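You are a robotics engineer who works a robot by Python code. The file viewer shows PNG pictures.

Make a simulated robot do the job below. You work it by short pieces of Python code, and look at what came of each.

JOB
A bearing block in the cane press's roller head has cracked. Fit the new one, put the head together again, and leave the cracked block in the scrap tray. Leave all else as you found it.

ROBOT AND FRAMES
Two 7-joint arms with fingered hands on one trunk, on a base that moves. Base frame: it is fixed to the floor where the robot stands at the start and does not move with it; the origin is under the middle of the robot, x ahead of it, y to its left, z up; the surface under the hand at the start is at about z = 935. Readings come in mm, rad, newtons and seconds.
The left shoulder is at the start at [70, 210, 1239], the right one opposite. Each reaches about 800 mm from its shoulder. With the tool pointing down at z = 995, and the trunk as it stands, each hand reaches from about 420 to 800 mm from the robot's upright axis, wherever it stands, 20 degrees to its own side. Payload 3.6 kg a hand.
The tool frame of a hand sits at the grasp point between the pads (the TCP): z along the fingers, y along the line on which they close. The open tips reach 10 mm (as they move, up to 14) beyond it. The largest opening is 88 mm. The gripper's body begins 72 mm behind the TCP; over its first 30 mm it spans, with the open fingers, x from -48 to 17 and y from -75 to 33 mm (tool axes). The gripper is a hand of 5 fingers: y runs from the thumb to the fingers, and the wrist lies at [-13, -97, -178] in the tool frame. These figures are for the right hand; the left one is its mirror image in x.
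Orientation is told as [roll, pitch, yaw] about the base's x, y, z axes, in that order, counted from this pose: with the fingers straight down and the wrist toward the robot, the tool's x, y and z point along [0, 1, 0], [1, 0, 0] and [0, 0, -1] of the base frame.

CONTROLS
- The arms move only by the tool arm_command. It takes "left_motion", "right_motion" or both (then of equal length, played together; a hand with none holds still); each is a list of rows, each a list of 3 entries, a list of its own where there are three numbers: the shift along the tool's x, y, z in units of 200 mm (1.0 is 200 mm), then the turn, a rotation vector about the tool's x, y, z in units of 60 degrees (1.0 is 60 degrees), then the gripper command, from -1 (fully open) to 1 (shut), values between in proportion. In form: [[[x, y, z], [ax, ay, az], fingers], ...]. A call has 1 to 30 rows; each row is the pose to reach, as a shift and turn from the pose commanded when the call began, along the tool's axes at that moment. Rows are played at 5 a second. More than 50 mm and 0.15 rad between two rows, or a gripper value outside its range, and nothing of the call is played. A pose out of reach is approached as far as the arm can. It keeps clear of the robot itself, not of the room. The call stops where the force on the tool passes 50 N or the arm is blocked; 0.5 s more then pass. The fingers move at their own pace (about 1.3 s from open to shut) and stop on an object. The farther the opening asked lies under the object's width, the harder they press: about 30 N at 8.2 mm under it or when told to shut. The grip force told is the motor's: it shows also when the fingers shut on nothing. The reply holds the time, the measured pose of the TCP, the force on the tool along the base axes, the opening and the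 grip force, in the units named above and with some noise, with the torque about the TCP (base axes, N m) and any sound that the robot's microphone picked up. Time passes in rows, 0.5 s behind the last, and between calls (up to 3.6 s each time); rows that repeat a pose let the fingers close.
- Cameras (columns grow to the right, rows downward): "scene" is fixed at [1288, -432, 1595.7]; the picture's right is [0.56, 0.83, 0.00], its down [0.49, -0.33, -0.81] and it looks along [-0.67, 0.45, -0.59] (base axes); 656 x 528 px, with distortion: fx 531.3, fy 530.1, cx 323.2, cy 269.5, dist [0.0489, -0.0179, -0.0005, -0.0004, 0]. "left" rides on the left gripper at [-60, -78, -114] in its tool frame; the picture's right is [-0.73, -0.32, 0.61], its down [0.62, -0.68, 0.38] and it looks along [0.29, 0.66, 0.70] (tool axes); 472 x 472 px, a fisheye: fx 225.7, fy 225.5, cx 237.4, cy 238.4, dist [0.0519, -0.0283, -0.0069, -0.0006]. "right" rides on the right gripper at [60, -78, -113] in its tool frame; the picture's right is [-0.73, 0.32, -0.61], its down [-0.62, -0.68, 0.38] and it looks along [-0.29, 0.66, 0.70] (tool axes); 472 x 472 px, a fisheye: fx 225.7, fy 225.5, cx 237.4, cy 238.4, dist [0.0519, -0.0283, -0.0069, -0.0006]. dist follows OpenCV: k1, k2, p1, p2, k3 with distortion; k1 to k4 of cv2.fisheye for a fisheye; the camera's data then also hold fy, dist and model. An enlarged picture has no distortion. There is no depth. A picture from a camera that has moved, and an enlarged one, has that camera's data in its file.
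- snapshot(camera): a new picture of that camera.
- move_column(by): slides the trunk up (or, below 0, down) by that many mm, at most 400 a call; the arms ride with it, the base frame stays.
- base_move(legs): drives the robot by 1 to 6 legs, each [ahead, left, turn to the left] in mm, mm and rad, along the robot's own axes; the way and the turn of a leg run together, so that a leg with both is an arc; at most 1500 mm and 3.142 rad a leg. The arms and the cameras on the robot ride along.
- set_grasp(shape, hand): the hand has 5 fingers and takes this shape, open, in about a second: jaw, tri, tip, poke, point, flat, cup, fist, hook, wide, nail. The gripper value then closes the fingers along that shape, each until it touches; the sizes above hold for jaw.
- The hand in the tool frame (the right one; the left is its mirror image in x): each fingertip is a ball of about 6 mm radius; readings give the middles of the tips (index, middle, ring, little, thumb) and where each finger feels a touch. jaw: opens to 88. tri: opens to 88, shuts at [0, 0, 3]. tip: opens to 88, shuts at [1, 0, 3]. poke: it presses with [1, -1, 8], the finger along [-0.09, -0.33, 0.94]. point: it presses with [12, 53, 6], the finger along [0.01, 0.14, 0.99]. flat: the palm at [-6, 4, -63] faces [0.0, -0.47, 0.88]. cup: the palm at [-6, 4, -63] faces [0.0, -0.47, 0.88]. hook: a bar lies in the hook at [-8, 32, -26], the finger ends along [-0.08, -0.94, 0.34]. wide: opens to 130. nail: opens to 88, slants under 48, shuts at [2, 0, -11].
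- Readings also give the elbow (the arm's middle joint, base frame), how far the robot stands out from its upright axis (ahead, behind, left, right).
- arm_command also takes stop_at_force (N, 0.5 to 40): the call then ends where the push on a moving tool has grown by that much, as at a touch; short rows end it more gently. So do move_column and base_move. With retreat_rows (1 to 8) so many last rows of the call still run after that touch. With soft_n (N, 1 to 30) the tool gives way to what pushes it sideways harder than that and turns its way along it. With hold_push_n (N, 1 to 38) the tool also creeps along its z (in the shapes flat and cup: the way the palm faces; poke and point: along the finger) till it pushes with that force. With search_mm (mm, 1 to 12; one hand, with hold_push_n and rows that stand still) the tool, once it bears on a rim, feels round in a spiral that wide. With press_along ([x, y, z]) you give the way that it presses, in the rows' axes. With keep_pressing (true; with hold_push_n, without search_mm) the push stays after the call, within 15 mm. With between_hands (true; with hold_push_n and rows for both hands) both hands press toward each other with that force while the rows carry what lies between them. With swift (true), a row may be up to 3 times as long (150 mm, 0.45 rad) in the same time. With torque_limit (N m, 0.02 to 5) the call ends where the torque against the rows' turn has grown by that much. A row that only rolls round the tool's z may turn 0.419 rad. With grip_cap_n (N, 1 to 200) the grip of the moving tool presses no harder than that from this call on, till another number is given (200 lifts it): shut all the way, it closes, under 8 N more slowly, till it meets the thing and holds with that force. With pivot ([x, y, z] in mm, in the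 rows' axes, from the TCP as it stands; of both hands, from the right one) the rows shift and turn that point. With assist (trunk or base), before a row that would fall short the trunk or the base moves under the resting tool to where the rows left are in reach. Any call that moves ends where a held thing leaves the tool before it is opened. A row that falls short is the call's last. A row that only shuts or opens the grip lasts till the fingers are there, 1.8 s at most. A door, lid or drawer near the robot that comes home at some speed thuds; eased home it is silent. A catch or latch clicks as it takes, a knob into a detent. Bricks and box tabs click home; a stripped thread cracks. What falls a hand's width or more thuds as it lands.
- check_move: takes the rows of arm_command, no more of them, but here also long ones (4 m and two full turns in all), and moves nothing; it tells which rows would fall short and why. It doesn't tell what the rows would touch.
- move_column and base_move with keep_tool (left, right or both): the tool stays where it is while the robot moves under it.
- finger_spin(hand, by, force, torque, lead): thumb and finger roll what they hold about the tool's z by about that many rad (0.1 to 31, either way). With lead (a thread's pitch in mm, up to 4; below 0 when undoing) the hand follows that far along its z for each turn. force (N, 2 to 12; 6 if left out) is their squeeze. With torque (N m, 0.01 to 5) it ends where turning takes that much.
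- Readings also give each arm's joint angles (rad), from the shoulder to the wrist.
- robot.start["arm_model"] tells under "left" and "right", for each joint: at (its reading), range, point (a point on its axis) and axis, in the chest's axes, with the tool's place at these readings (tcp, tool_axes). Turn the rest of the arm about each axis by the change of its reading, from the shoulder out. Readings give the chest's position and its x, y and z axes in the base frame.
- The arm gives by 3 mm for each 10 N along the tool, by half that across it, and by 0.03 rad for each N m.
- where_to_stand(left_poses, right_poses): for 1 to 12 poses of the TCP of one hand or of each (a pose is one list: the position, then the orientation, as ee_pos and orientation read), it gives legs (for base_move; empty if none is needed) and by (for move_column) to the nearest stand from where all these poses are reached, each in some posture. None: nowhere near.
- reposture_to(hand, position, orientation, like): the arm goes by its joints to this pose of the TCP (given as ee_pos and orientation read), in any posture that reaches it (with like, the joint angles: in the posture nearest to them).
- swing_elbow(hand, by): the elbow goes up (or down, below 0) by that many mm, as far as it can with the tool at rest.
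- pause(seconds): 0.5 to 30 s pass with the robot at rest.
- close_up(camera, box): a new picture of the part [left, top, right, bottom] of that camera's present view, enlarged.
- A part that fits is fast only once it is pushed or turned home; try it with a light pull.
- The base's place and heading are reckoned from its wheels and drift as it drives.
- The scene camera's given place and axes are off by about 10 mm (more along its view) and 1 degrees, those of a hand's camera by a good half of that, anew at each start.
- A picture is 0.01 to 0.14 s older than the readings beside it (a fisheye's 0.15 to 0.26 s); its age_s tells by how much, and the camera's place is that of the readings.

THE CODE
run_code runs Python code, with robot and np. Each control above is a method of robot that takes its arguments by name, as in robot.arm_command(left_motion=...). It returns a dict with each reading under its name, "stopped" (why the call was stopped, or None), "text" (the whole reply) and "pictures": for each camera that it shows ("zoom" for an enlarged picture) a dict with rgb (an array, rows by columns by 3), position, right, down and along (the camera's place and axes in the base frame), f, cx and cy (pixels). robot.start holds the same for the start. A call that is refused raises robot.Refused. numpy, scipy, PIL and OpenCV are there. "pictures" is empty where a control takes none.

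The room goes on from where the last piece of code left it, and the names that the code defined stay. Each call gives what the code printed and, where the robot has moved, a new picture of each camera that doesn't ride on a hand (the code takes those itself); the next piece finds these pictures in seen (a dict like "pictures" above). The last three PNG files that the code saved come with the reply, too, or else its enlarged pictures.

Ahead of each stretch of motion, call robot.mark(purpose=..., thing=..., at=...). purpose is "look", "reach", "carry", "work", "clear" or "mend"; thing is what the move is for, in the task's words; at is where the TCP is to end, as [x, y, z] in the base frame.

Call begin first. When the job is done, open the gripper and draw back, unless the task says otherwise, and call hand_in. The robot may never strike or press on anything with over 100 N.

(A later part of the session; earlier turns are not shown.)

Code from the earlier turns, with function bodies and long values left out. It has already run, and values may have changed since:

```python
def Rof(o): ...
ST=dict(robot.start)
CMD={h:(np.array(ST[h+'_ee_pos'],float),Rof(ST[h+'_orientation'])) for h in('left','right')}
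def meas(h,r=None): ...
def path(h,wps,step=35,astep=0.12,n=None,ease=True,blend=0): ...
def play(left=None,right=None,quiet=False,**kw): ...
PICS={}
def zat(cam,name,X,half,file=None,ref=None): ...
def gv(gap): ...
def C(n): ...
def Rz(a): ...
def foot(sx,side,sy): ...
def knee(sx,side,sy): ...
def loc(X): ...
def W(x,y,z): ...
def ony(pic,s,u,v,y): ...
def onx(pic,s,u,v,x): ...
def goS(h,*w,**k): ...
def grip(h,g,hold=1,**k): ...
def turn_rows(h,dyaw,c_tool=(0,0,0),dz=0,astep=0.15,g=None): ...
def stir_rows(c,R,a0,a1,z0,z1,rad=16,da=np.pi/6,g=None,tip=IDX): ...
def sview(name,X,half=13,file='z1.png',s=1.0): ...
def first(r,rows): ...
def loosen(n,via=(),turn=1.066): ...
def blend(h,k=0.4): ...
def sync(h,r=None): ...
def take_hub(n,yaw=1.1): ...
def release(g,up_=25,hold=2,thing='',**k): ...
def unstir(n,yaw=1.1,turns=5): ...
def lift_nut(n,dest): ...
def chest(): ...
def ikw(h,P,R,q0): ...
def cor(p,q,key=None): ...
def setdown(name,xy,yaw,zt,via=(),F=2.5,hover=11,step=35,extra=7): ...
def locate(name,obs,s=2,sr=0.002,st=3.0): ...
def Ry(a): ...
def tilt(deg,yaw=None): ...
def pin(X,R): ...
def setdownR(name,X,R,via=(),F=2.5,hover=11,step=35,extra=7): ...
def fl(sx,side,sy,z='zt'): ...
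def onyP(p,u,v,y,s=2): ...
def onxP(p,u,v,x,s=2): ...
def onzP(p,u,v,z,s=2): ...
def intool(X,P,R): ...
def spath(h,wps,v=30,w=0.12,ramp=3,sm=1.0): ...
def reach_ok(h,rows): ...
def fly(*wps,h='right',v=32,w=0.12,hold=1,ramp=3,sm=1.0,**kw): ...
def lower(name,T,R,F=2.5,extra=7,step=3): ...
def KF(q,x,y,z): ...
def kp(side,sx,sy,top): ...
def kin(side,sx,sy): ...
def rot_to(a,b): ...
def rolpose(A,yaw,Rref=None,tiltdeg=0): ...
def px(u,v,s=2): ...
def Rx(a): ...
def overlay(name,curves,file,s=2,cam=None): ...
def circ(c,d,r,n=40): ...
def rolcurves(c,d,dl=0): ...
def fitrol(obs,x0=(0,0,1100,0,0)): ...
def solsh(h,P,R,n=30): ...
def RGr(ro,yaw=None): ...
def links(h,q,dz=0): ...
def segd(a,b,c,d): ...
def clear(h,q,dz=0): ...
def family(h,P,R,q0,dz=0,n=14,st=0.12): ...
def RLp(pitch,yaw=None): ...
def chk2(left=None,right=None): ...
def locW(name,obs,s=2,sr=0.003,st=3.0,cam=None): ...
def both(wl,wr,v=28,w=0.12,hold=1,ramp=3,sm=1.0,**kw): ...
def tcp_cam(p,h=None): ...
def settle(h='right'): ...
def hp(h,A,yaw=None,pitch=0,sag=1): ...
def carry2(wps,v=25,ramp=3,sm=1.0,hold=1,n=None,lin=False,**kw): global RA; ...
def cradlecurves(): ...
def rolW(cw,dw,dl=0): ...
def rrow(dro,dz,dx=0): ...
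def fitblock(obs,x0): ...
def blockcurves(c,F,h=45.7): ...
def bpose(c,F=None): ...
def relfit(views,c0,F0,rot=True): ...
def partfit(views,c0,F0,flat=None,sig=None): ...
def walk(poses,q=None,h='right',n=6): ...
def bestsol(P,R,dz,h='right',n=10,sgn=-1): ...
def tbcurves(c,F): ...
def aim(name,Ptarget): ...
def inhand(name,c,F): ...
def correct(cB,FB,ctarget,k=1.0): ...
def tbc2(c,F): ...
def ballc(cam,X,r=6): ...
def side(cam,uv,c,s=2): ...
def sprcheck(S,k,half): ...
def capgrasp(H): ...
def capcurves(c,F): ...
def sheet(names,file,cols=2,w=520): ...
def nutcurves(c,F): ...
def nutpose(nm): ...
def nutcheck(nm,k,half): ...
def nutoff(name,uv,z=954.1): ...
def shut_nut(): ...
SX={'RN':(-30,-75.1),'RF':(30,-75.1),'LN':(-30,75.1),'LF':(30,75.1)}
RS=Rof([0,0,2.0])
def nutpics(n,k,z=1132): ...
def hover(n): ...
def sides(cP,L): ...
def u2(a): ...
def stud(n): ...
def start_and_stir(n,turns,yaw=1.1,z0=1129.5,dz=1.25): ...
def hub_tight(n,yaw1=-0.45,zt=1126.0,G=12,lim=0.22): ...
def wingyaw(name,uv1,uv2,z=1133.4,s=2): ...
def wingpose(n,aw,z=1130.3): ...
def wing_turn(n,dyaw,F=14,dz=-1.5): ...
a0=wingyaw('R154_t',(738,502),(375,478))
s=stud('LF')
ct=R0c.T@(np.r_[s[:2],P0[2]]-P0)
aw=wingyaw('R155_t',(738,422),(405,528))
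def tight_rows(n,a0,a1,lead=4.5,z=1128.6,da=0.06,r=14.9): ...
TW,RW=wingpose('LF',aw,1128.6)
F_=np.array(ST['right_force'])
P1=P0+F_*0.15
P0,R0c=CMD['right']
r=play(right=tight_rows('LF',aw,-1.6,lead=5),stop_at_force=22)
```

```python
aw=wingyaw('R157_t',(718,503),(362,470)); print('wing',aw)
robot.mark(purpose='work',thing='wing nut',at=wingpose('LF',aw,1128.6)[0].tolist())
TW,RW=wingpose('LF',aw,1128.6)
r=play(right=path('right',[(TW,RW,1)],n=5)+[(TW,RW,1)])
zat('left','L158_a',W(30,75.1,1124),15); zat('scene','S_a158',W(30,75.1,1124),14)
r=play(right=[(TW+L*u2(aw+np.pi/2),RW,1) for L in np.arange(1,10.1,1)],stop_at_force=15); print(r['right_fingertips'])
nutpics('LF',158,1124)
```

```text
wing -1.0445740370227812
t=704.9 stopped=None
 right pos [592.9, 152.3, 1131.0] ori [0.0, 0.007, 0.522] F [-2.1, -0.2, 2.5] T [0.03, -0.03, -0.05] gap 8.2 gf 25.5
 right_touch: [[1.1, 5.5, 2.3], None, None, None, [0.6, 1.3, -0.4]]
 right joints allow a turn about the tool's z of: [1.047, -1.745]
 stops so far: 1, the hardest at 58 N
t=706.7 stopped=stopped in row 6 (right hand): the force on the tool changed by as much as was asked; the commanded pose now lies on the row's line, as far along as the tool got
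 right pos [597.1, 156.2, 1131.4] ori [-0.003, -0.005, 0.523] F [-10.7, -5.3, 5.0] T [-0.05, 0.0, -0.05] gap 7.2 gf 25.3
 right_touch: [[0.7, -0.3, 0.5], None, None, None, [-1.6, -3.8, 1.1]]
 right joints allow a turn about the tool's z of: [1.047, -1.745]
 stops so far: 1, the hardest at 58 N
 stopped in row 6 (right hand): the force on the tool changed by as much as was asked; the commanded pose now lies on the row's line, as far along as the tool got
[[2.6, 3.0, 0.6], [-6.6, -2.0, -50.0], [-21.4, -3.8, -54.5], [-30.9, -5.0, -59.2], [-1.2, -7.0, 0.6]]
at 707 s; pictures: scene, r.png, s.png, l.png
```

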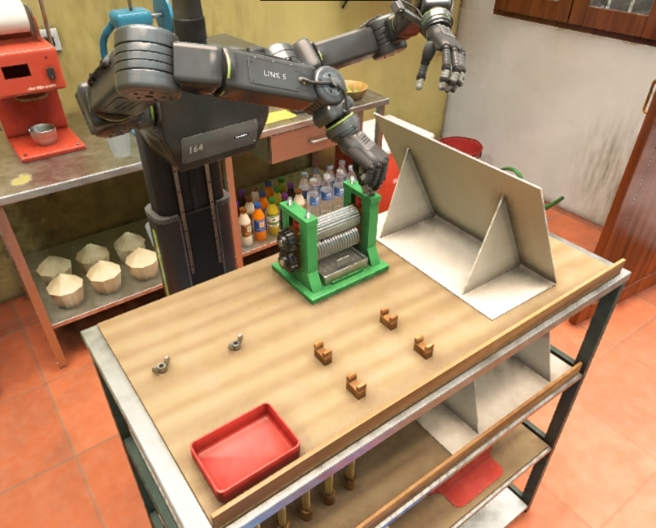

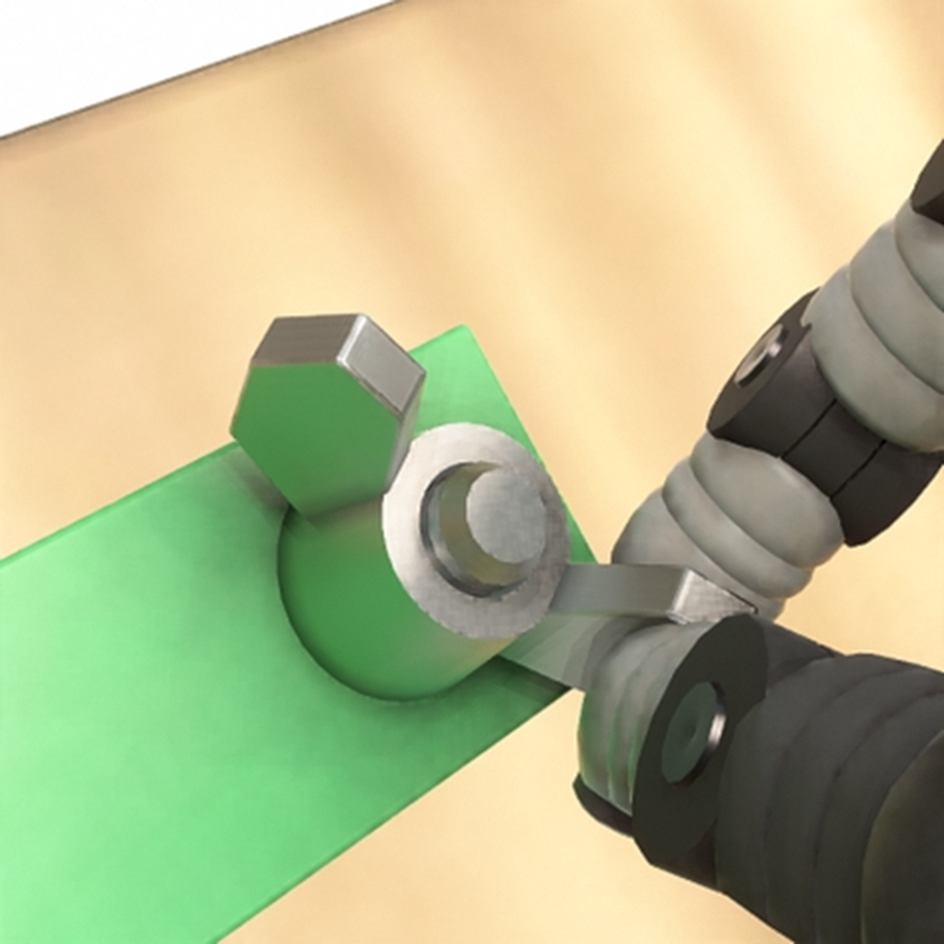

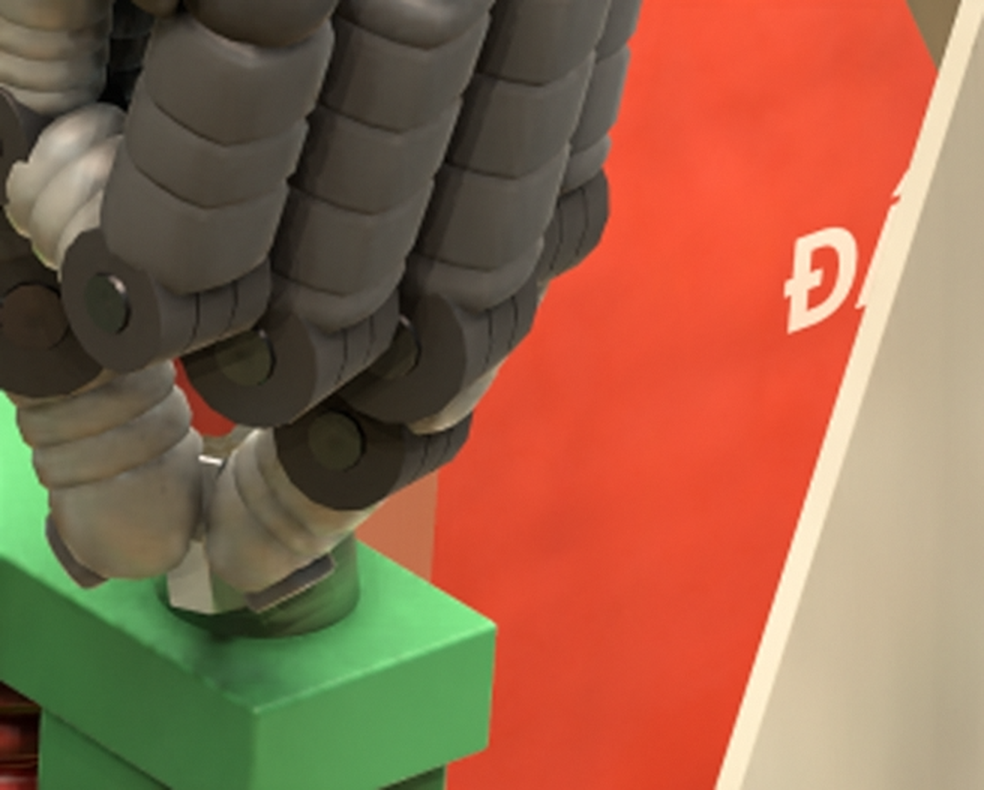

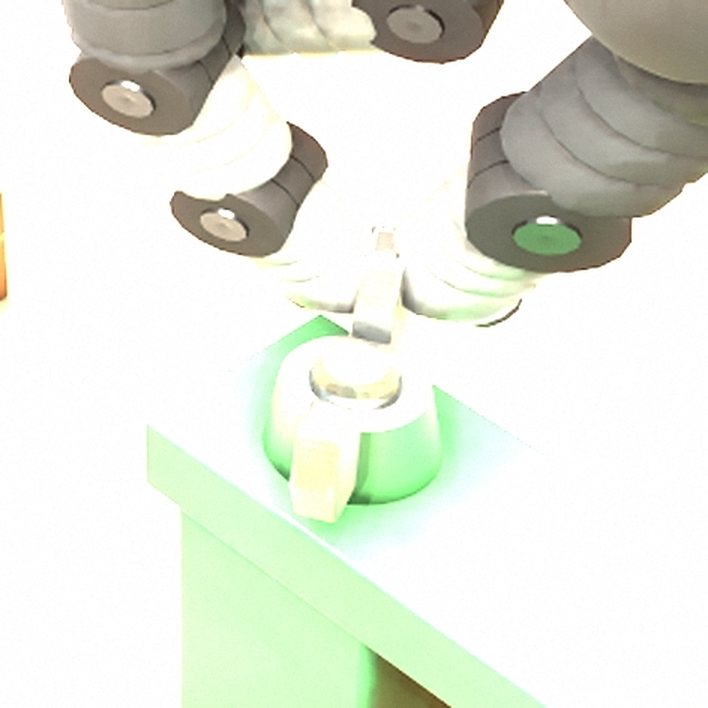

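```python
print('wing',wingyaw('R158_t',(717,596),(380,364)))
def let_wing(n,aw):
    TW,RW=wingpose(n,aw,1129.5)
    robot.mark(purpose='clear',thing='wing nut',at=(TW+[0,0,35]).tolist())
    P0,R0c=CMD['right']
    rows=path('right',[(TW,RW,1)],n=3,ease=False); rows=[(p,R,g_) for (p,R,_),g_ in zip(rows,(1,gv(8),gv(18)))]+[(TW,RW,gv(24)),(TW+[0,0,1],RW,gv(26))]
    play(right=rows,grip_cap_n=25,quiet=True); return TW,RW
def to_nut(nm,k,TW,RW,via):
    TN,RN_=nutpose(nm); TN=TN+[-0.5,-0.6,0]
    robot.mark(purpose='reach',thing='wing nut',at=TN.tolist())
    r=fly((TW+[0,0,42],RW,gv(28)),*via,(TN+[0,0,50],RN_),(TN+[0,0,4],RN_,gv(28)),v=32,w=0.13,hold=2)
    nutcheck(nm,k,20.2); return TN,RN_
TW,RW=let_wing('LF',-1.04)
TN,RN_=to_nut('B',159,TW,RW,[(np.array([630,30,1170.]),Rof([0,0,0.45])),(np.array([655,-120,1100.]),Rof([0,0,0.42]))])
zat('scene','S_h2',W(30,75.1,1120),14,'l.png')
```

```text
wing -0.9905104601237088
t=713.7 stopped=None
 right pos [661.9, -178.3, 957.1] ori [0.005, 0.005, 0.428] F [-0.8, -0.1, 0.1] T [0.01, -0.03, -0.03] gap 27.4 gf 0.0
 left_mean force: [-0.2, -0.31, 0.38]
 right_mean force: [0.21, 0.27, 0.24]
 right joints allow a turn about the tool's z of: [2.094, -0.175]
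 stops so far: 1, the hardest at 58 N
cam [ 660.94 -177.88  957.06] want [ 659.73 -178.51  954.4 ] [[0.1, 20.5, 3.7], [-7.0, -2.8, -39.1], [-20.6, -5.2, -47.3], [-30.6, -6.9, -52.2], [0.3, -19.7, 1.8]]
at 714 s; pictures: scene, s.png, r.png, l.png
```

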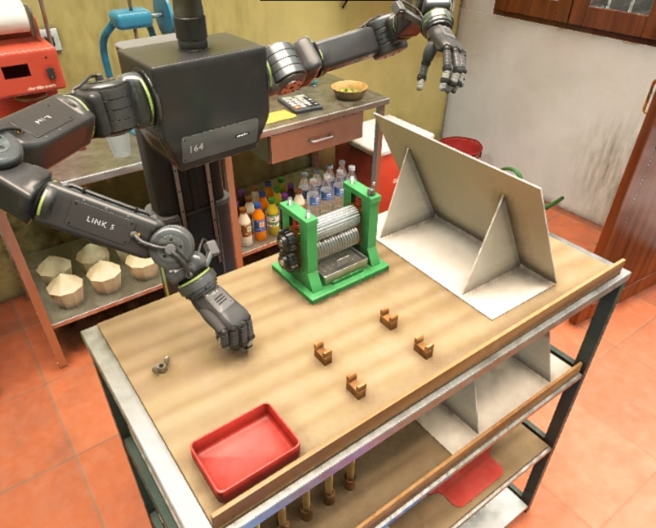

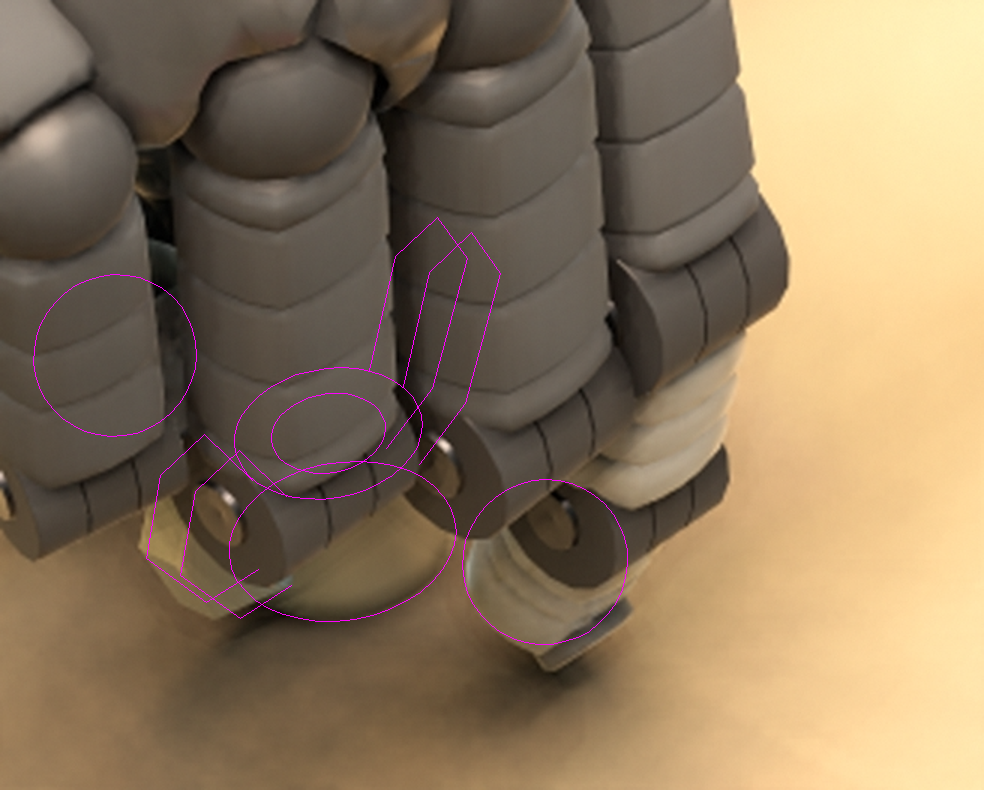

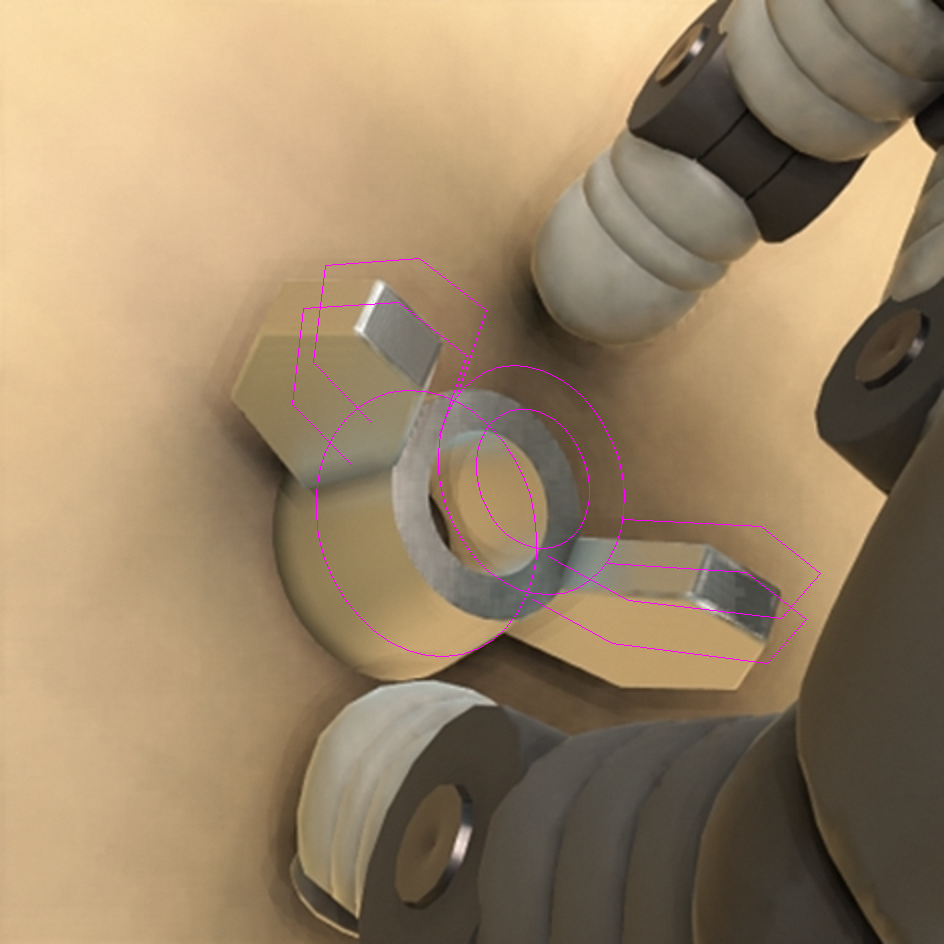

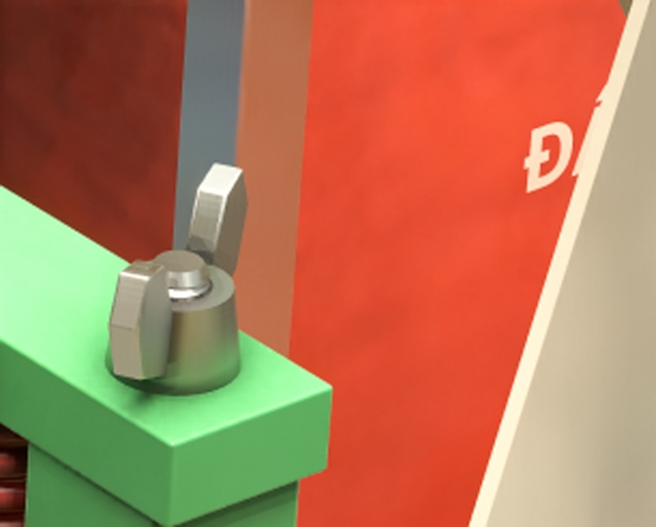

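```python
print('LF wing',wingyaw('S_h2',(141,268),(222,175),s=1))
def nut_down(name,uv):
    o,X,Rc=nutoff(name,uv); print(o)
    P0,R0c=CMD['right']; zc=tcp_cam(PICS[name])[0][2]; zm=meas('right')[0][2]
    Pn=P0+Rc@np.r_[o[:2],0]; dz=953.5-(0.6*zc+0.4*zm)
    r=play(right=[(Pn+[0,0,dz*0.4],R0c,gv(25)),(Pn+[0,0,dz*0.8],R0c,gv(22)),(Pn+[0,0,dz],R0c,gv(21)),(Pn+[0,0,dz],R0c,gv(21))],grip_cap_n=4.5); return r
r=nut_down('R159_t',(488,504)); nutcheck('B',160,16.5)
```

```text
LF wing -1.0413072640500909
[ 0.88 -1.71  2.97]
t=715.0 stopped=None
 right pos [658.4, -179.5, 955.9] ori [0.003, 0.005, 0.427] F [0.0, -0.4, 1.3] T [0.04, -0.03, -0.02] gap 19.5 gf 0.1
 right_touch: [[1.3, 18.4, 10.0], None, None, None, None]
 right joints allow a turn about the tool's z of: [2.269, -0.175]
 stops so far: 1, the hardest at 58 N
cam [ 660.86 -181.14  954.01] want [ 659.73 -178.51  954.4 ] [[0.0, 16.2, 3.9], [-8.3, -2.3, -38.9], [-21.2, -5.4, -46.2], [-30.6, -6.9, -52.2], [0.3, -18.2, 2.2]]
at 715 s; pictures: scene, s.png, r.png
```

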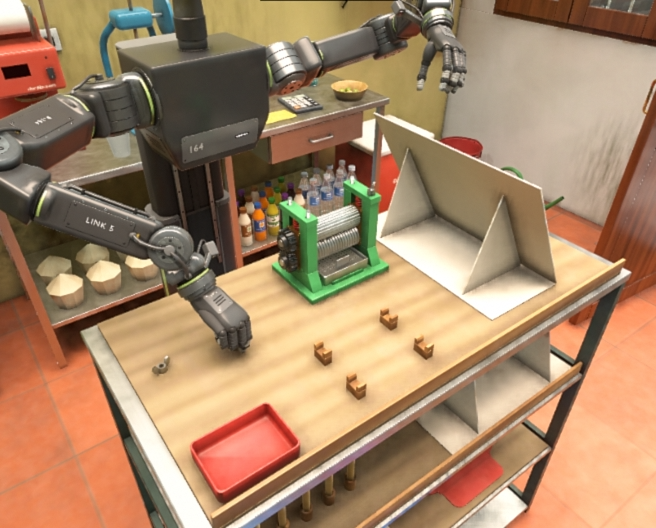

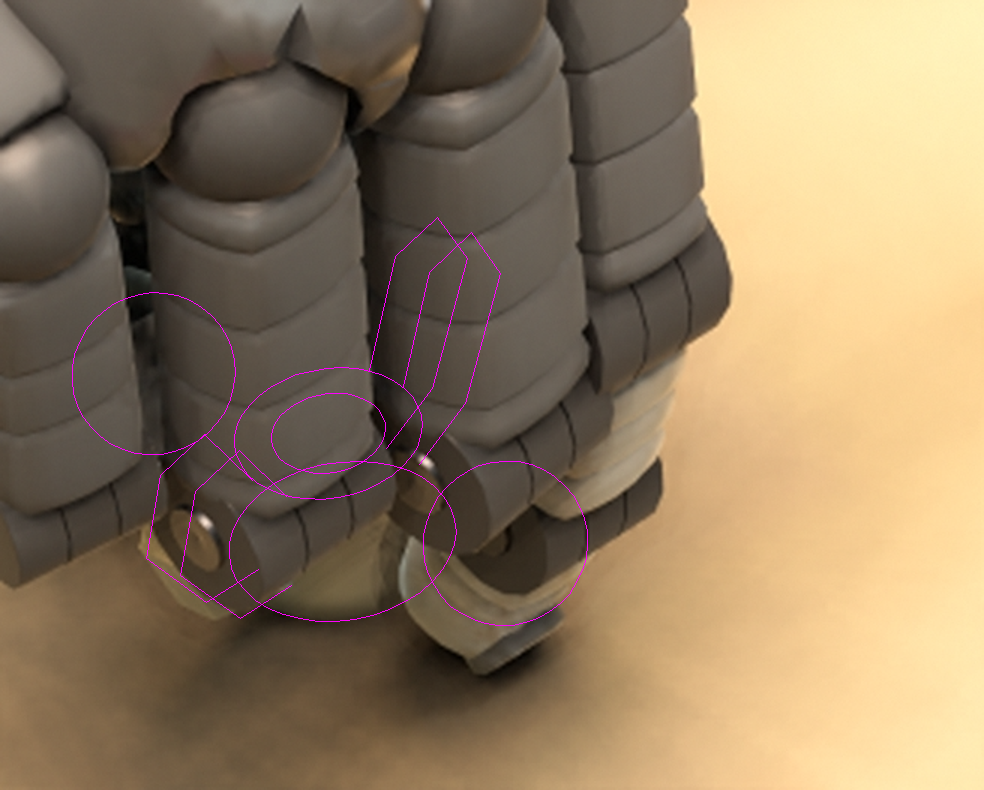

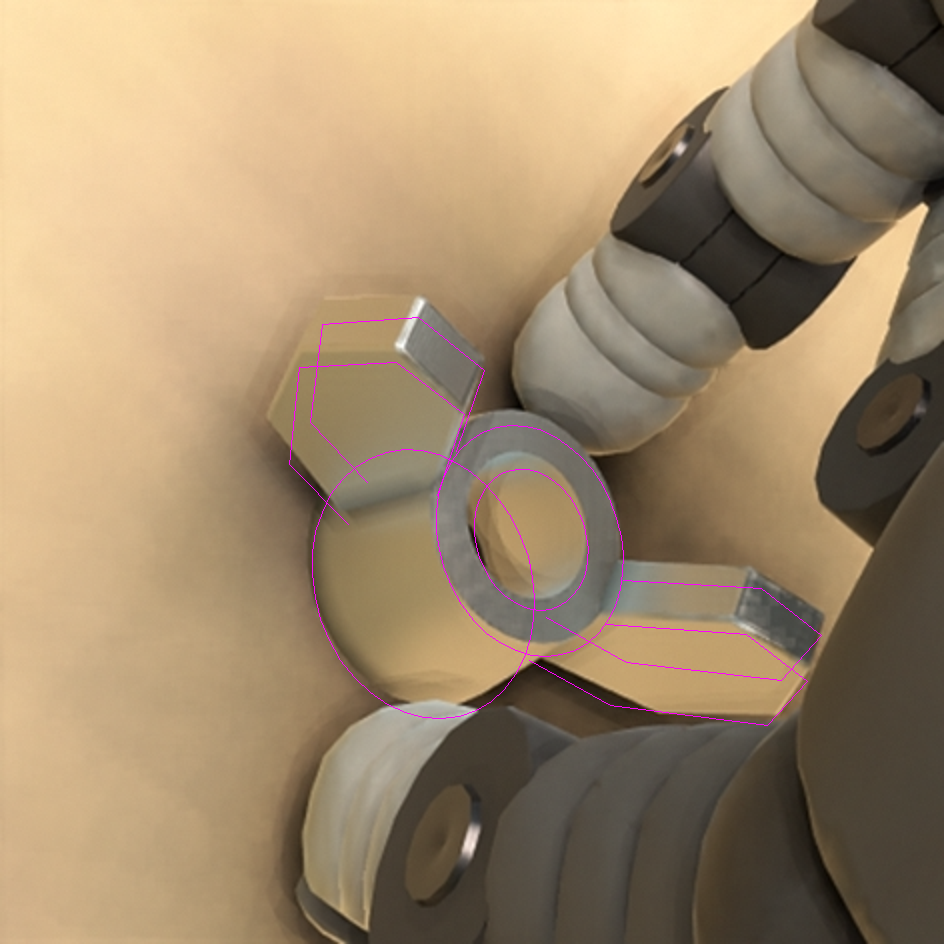

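```python
def nut_grab(name,uv):
    o,X,Rc=nutoff(name,uv,tcp_cam(PICS[name])[0][2]+0.6); print(o)
    P0,R0c=CMD['right']; Pn=P0+Rc@np.r_[o[0]+0.3,o[1],0]+[0,0,0.1]
    r=play(right=[(Pn,R0c,gv(21)),(Pn,R0c,gv(17)),(Pn,R0c,1),(Pn,R0c,1),(Pn,R0c,1),(Pn,R0c,1)],grip_cap_n=4.5); print(r['right_fingertips'],r['right_joint angles'])
    assert 8.5<r['right_finger_gap']<17 and r['right_touch'][0] and r['right_touch'][4]
    return Pn,R0c
P0,R0c=nut_grab('R160_t',(528,526)); TH=hover('LN')+[0.3,-0.5,0]
robot.mark(purpose='carry',thing='wing nut',at=(TH-[0,0,12]).tolist())
r=fly((P0+[0,0,45],R0c),(np.array([635,-90,1110.]),Rof([0,0,1.0])),(np.array([565,45,1175.]),Rof([0,0,1.6])),(TH+[1,-14,24],RS),(TH,RS),v=30,w=0.13,hold=2,grip_cap_n=4.5)
nutpics('LN',161)
```

```text
[ 1.06 -0.09 -0.6 ]
t=717.0 stopped=None
 right pos [659.7, -178.8, 953.8] ori [0.004, 0.004, 0.43] F [0.5, -0.2, 1.4] T [0.04, -0.01, -0.04] gap 15.8 gf 4.9
 left_mean force: [-0.19, -0.02, 0.15]
 right_mean force: [-0.1, -0.08, 1.06]
 right_touch: [[2.2, 8.2, 5.7], None, None, None, [1.1, -7.0, 2.5]]
 right joints allow a turn about the tool's z of: [2.269, -0.175]
 stops so far: 1, the hardest at 58 N
[[1.2, 11.6, 3.2], [-7.2, -1.6, -47.2], [-20.9, -5.5, -52.5], [-31.0, -5.5, -56.9], [-0.7, -12.6, 1.5]] [1.733, 1.044, -2.14, 1.918, 0.963, -0.637, 0.89]
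t=722.2 stopped=None
 right pos [534.7, 162.6, 1139.9] ori [0.005, 0.002, 2.001] F [0.9, -0.9, 0.0] T [0.03, 0.01, -0.02] gap 15.4 gf 4.4
 left_mean force: [-0.01, 0.1, 0.08]
 right_mean force: [-0.05, -0.1, -0.18]
 right_touch: [[1.7, 8.1, 2.6], None, None, None, [1.3, -6.3, 2.7]]
 right joints allow a turn about the tool's z of: [1.92, -0.524]
 stops so far: 1, the hardest at 58 N
at 722 s; pictures: scene, r.png, s.png, l.png
```

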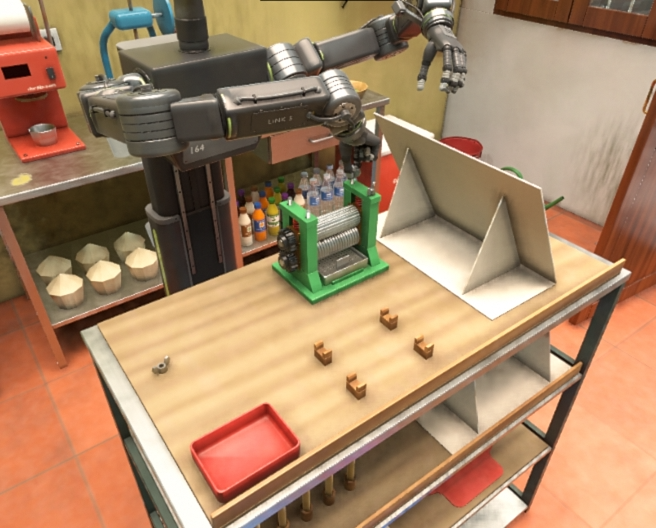

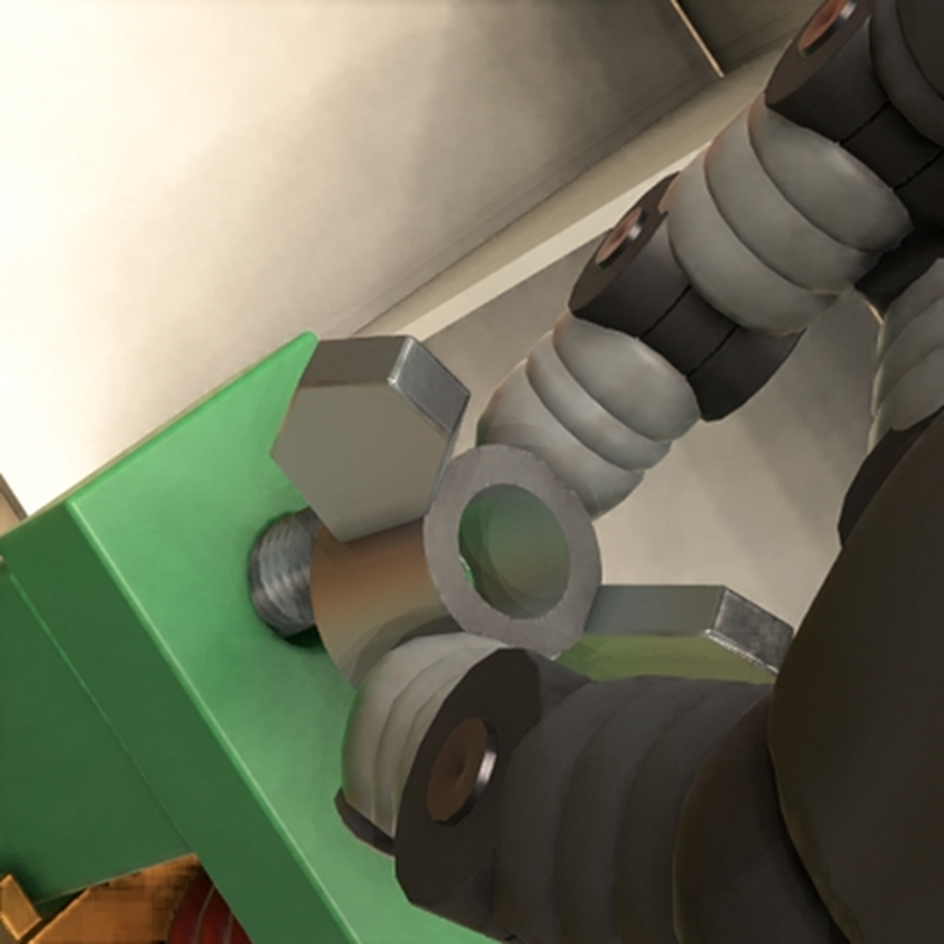

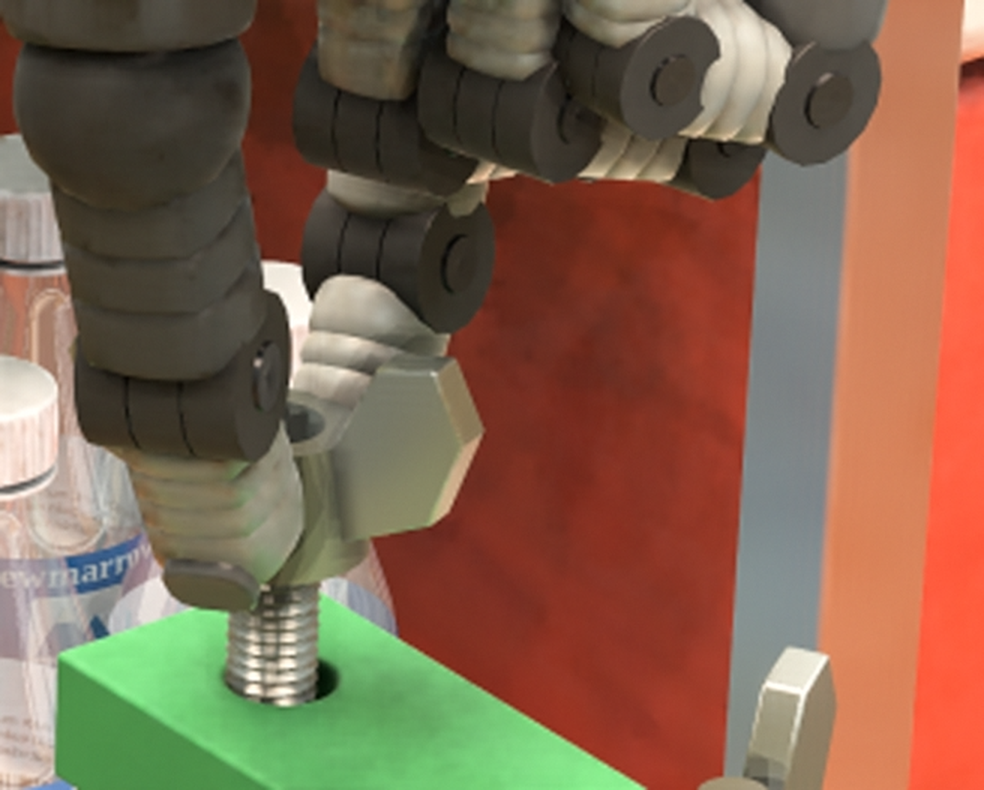

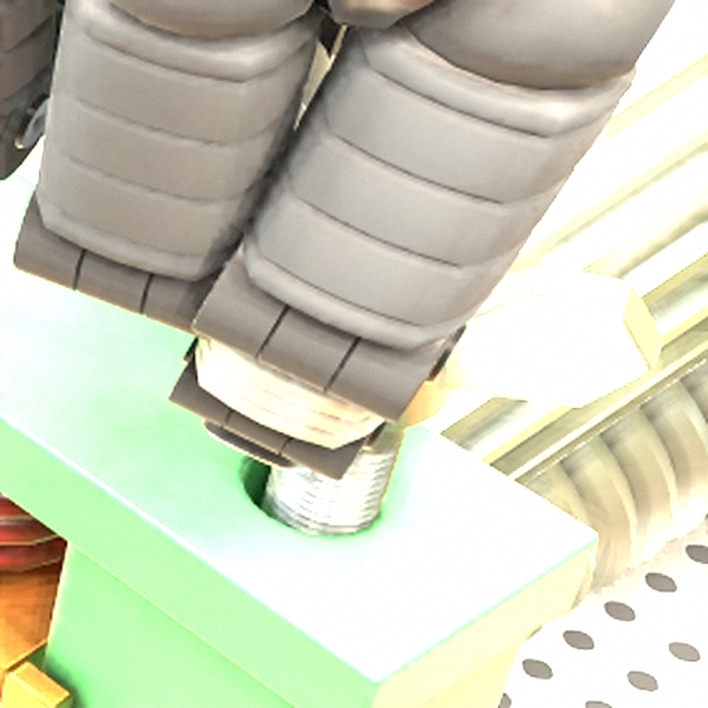

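```python
cP=W(-30,75.1,1128.6)
NB=[(16,1.6,19.3),(16,-1.6,19.3),(11,1.6,19.3),(11,-1.6,19.3),(18.6,1.6,13),(18.6,-1.6,13),(0,0,11.1),(-11,1.6,19.3),(-11,-1.6,19.3)]
NS=[(-16,1.6,19.3),(-16,-1.6,19.3),(-11,1.6,19.3),(-18.6,-1.6,13)]
sides(cP,[('R161_t',2,[('stud',(295,514)),('stud',(305,630)),('top',(514,550))]),('S_n161',1.5,[('stud',(228,640)),('stud',(319,640)),('base',(367,550))])])
c,F=partfit([(C('R161_t'),2,list(zip(NB,[(389,381),(411,335),(451,432),(470,392),(300,386),(320,340),(514,550),(709,631),(724,586)]))),(C('S_n161'),1.5,list(zip(NS,[(436,372),(455,359),(378,368),(484,432)])))],cP+[0,0,1],Rz(2+np.pi/2),sig=[1.5,0.2]); print(loc(c),CMD['right'][0],tcp_cam(PICS['R161_t'])[0])
```

```text
R161_t stud -5.26 [ 0.99 -0.14] 1113.4
R161_t stud 2.78 [ 0.97 -0.23] 1108.6
R161_t top 3.3 [ 0.97 -0.23] 1134.7
S_n161 stud -4.13 [0.61 0.79] 1117.6
S_n161 stud 3.64 [0.61 0.79] 1117.9
S_n161 base 7.4 [0.62 0.79] 1126.5
c [ 532.3  163.1 1129.4] yaw -2.717 F [[-0.91, 0.41, 0.01], [-0.41, -0.91, -0.02], [-0.0, -0.02, 1.0]] rms 1.63 shifts [array([-0.4,  0.9,  2. ]), array([ 0., -0., -0.])]
[ -28.4   72.8 1129.4] [ 531.76  165.31 1142.7 ] [ 534.33  160.23 1140.01]
at 722 s; pictures: none, as the robot has not moved
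```

```python
P0,R0c=CMD['right']; d=np.array([-3.7,3.8,0])
r=play(right=[(P0+[0,0,1.5],R0c,1),(P0+0.5*d+[0,0,2],R0c,1),(P0+d+[0,0,1.5],R0c,1),(P0+d+[0,0,1],R0c,1),(P0+d+[0,0,1],R0c,1)],grip_cap_n=4.5)
nutpics('LN',162); print(tcp_cam(PICS['R162_t'])[0])
```

```text
t=723.6 stopped=None
 right pos [530.9, 168.6, 1143.0] ori [0.005, 0.002, 2.001] F [-0.4, -0.2, -0.8] T [-0.01, -0.01, -0.02] gap 15.4 gf 4.6
 right_touch: [[2.2, 7.5, 2.6], None, None, None, [1.9, -6.9, 2.7]]
 right joints allow a turn about the tool's z of: [1.92, -0.524]
 stops so far: 1, the hardest at 58 N
[ 529.47  166.43 1141.58]
at 724 s; pictures: scene, r.png, s.png, l.png
```

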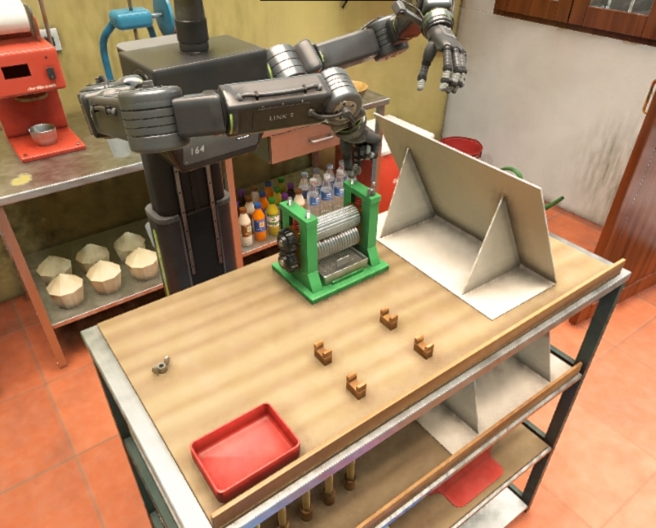

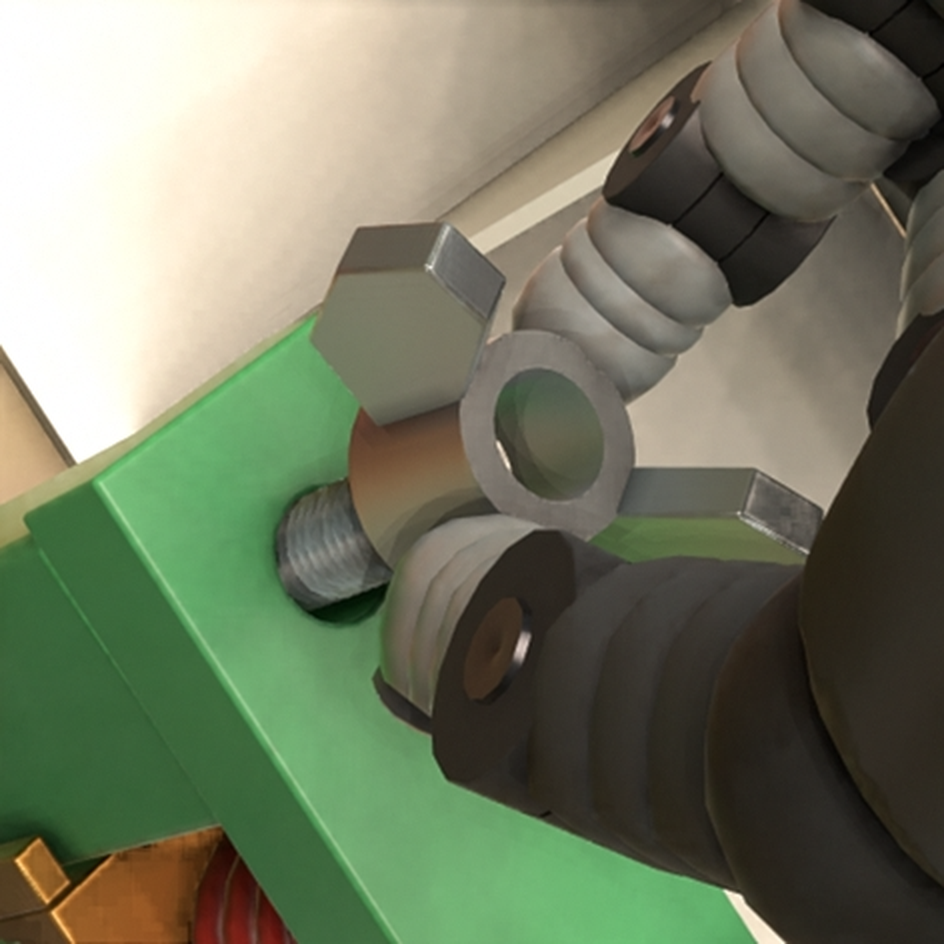

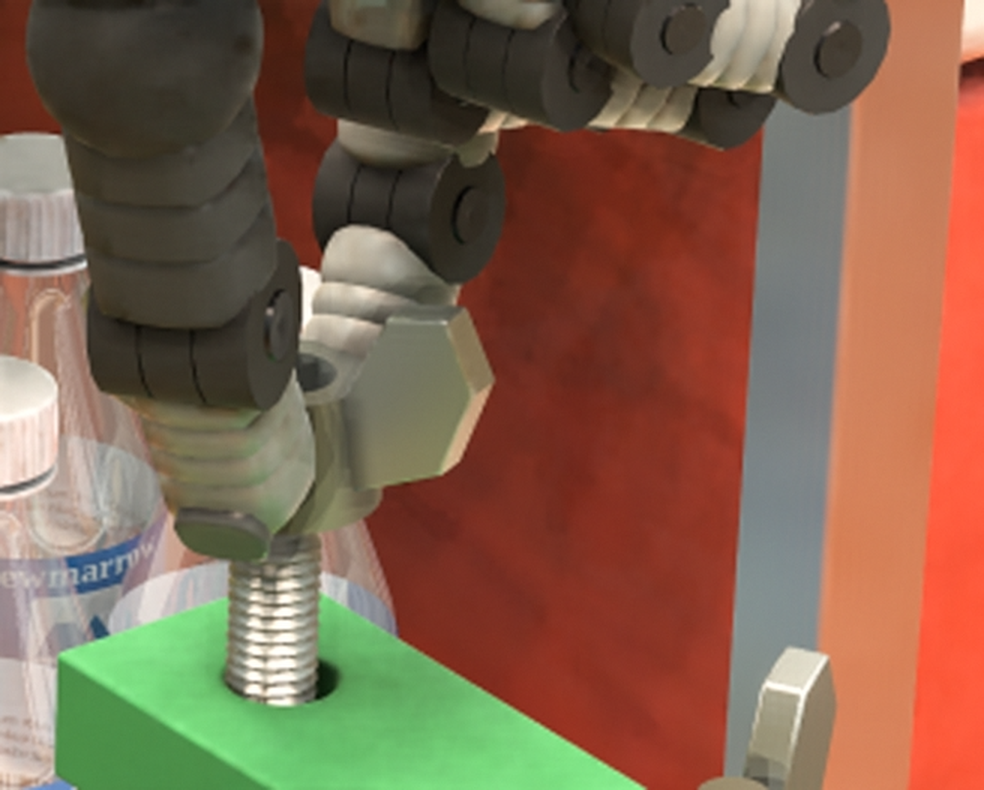

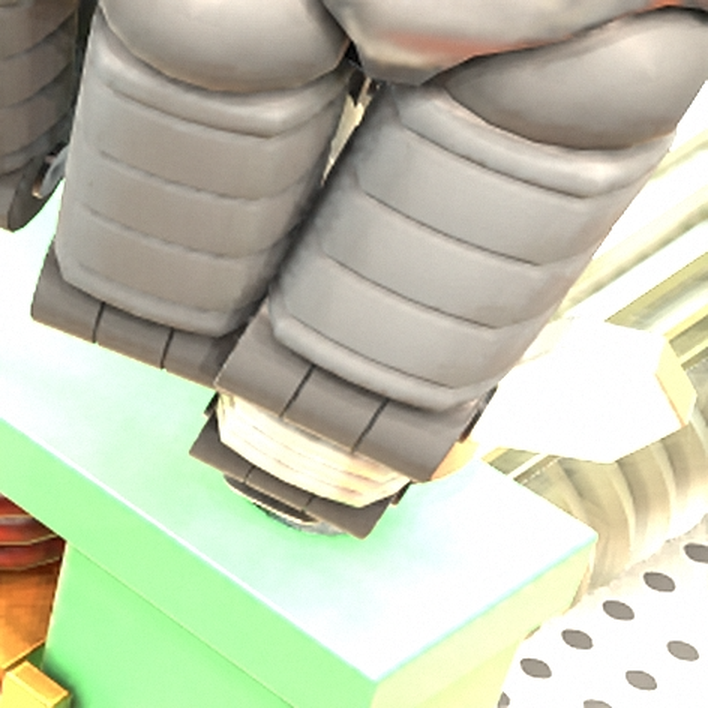

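```python
def nut_offset(n,k,hs,htop,ss,sbase):
    cP=W(*SX[n],1128.6); cr,cs=C('R%d_t'%k),C('S_n%d'%k)
    h0=np.mean([side(cr,u,cP)[0] for u in hs]); h1,n1,_=side(cr,htop,cP)
    s0=np.mean([side(cs,u,cP,1.5)[0] for u in ss]); s1,n2,_=side(cs,sbase,cP,1.5)
    d=np.linalg.solve(np.array([n1,n2]),[h1-h0,s1-8.45-s0]); print('offset',d,h1-h0,s1-8.45-s0); return np.r_[d,0]
def nut_lower(n,d,k):
    P0,R0c=CMD['right']; Pn=P0-d+[0,0,-0.5]
    robot.mark(purpose='work',thing='wing nut',at=(Pn-[0,0,11]).tolist())
    r=play(right=[(Pn,R0c,1)]*2+[(Pn-[0,0,z],R0c,1) for z in np.arange(1.5,15.1,1.5)],stop_at_force=3)
    nutpics(n,k,1126); print(tcp_cam(PICS['R%d_t'%k])[0])
d=nut_offset('LN',162,[(325,485),(365,593)],(549,434),[(228,640),(319,640)],(381,500))
assert np.linalg.norm(d)<2.2
nut_lower('LN',d,163)
```

```text
offset [-1.03  1.06] -1.2467964222847996 0.20240051667093106
t=726.7 stopped=stopped in row 12 (right hand): the force on the tool changed by as much as was asked; the commanded pose now lies on the row's line, as far along as the tool got
 right pos [530.1, 166.4, 1130.7] ori [0.007, 0.002, 2.001] F [1.6, -0.5, 2.2] T [-0.02, -0.03, 0.03] gap 13.0 gf 4.8
 right_touch: [[1.1, 7.2, 2.1], None, None, None, [1.0, -7.4, 2.5]]
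 right joints allow a turn about the tool's z of: [1.92, -0.524]
 stops so far: 1, the hardest at 58 N
 stopped in row 12 (right hand): the force on the tool changed by as much as was asked; the commanded pose now lies on the row's line, as far along as the tool got
[ 532.02  165.72 1129.74]
at 727 s; pictures: scene, r.png, s.png, l.png
```

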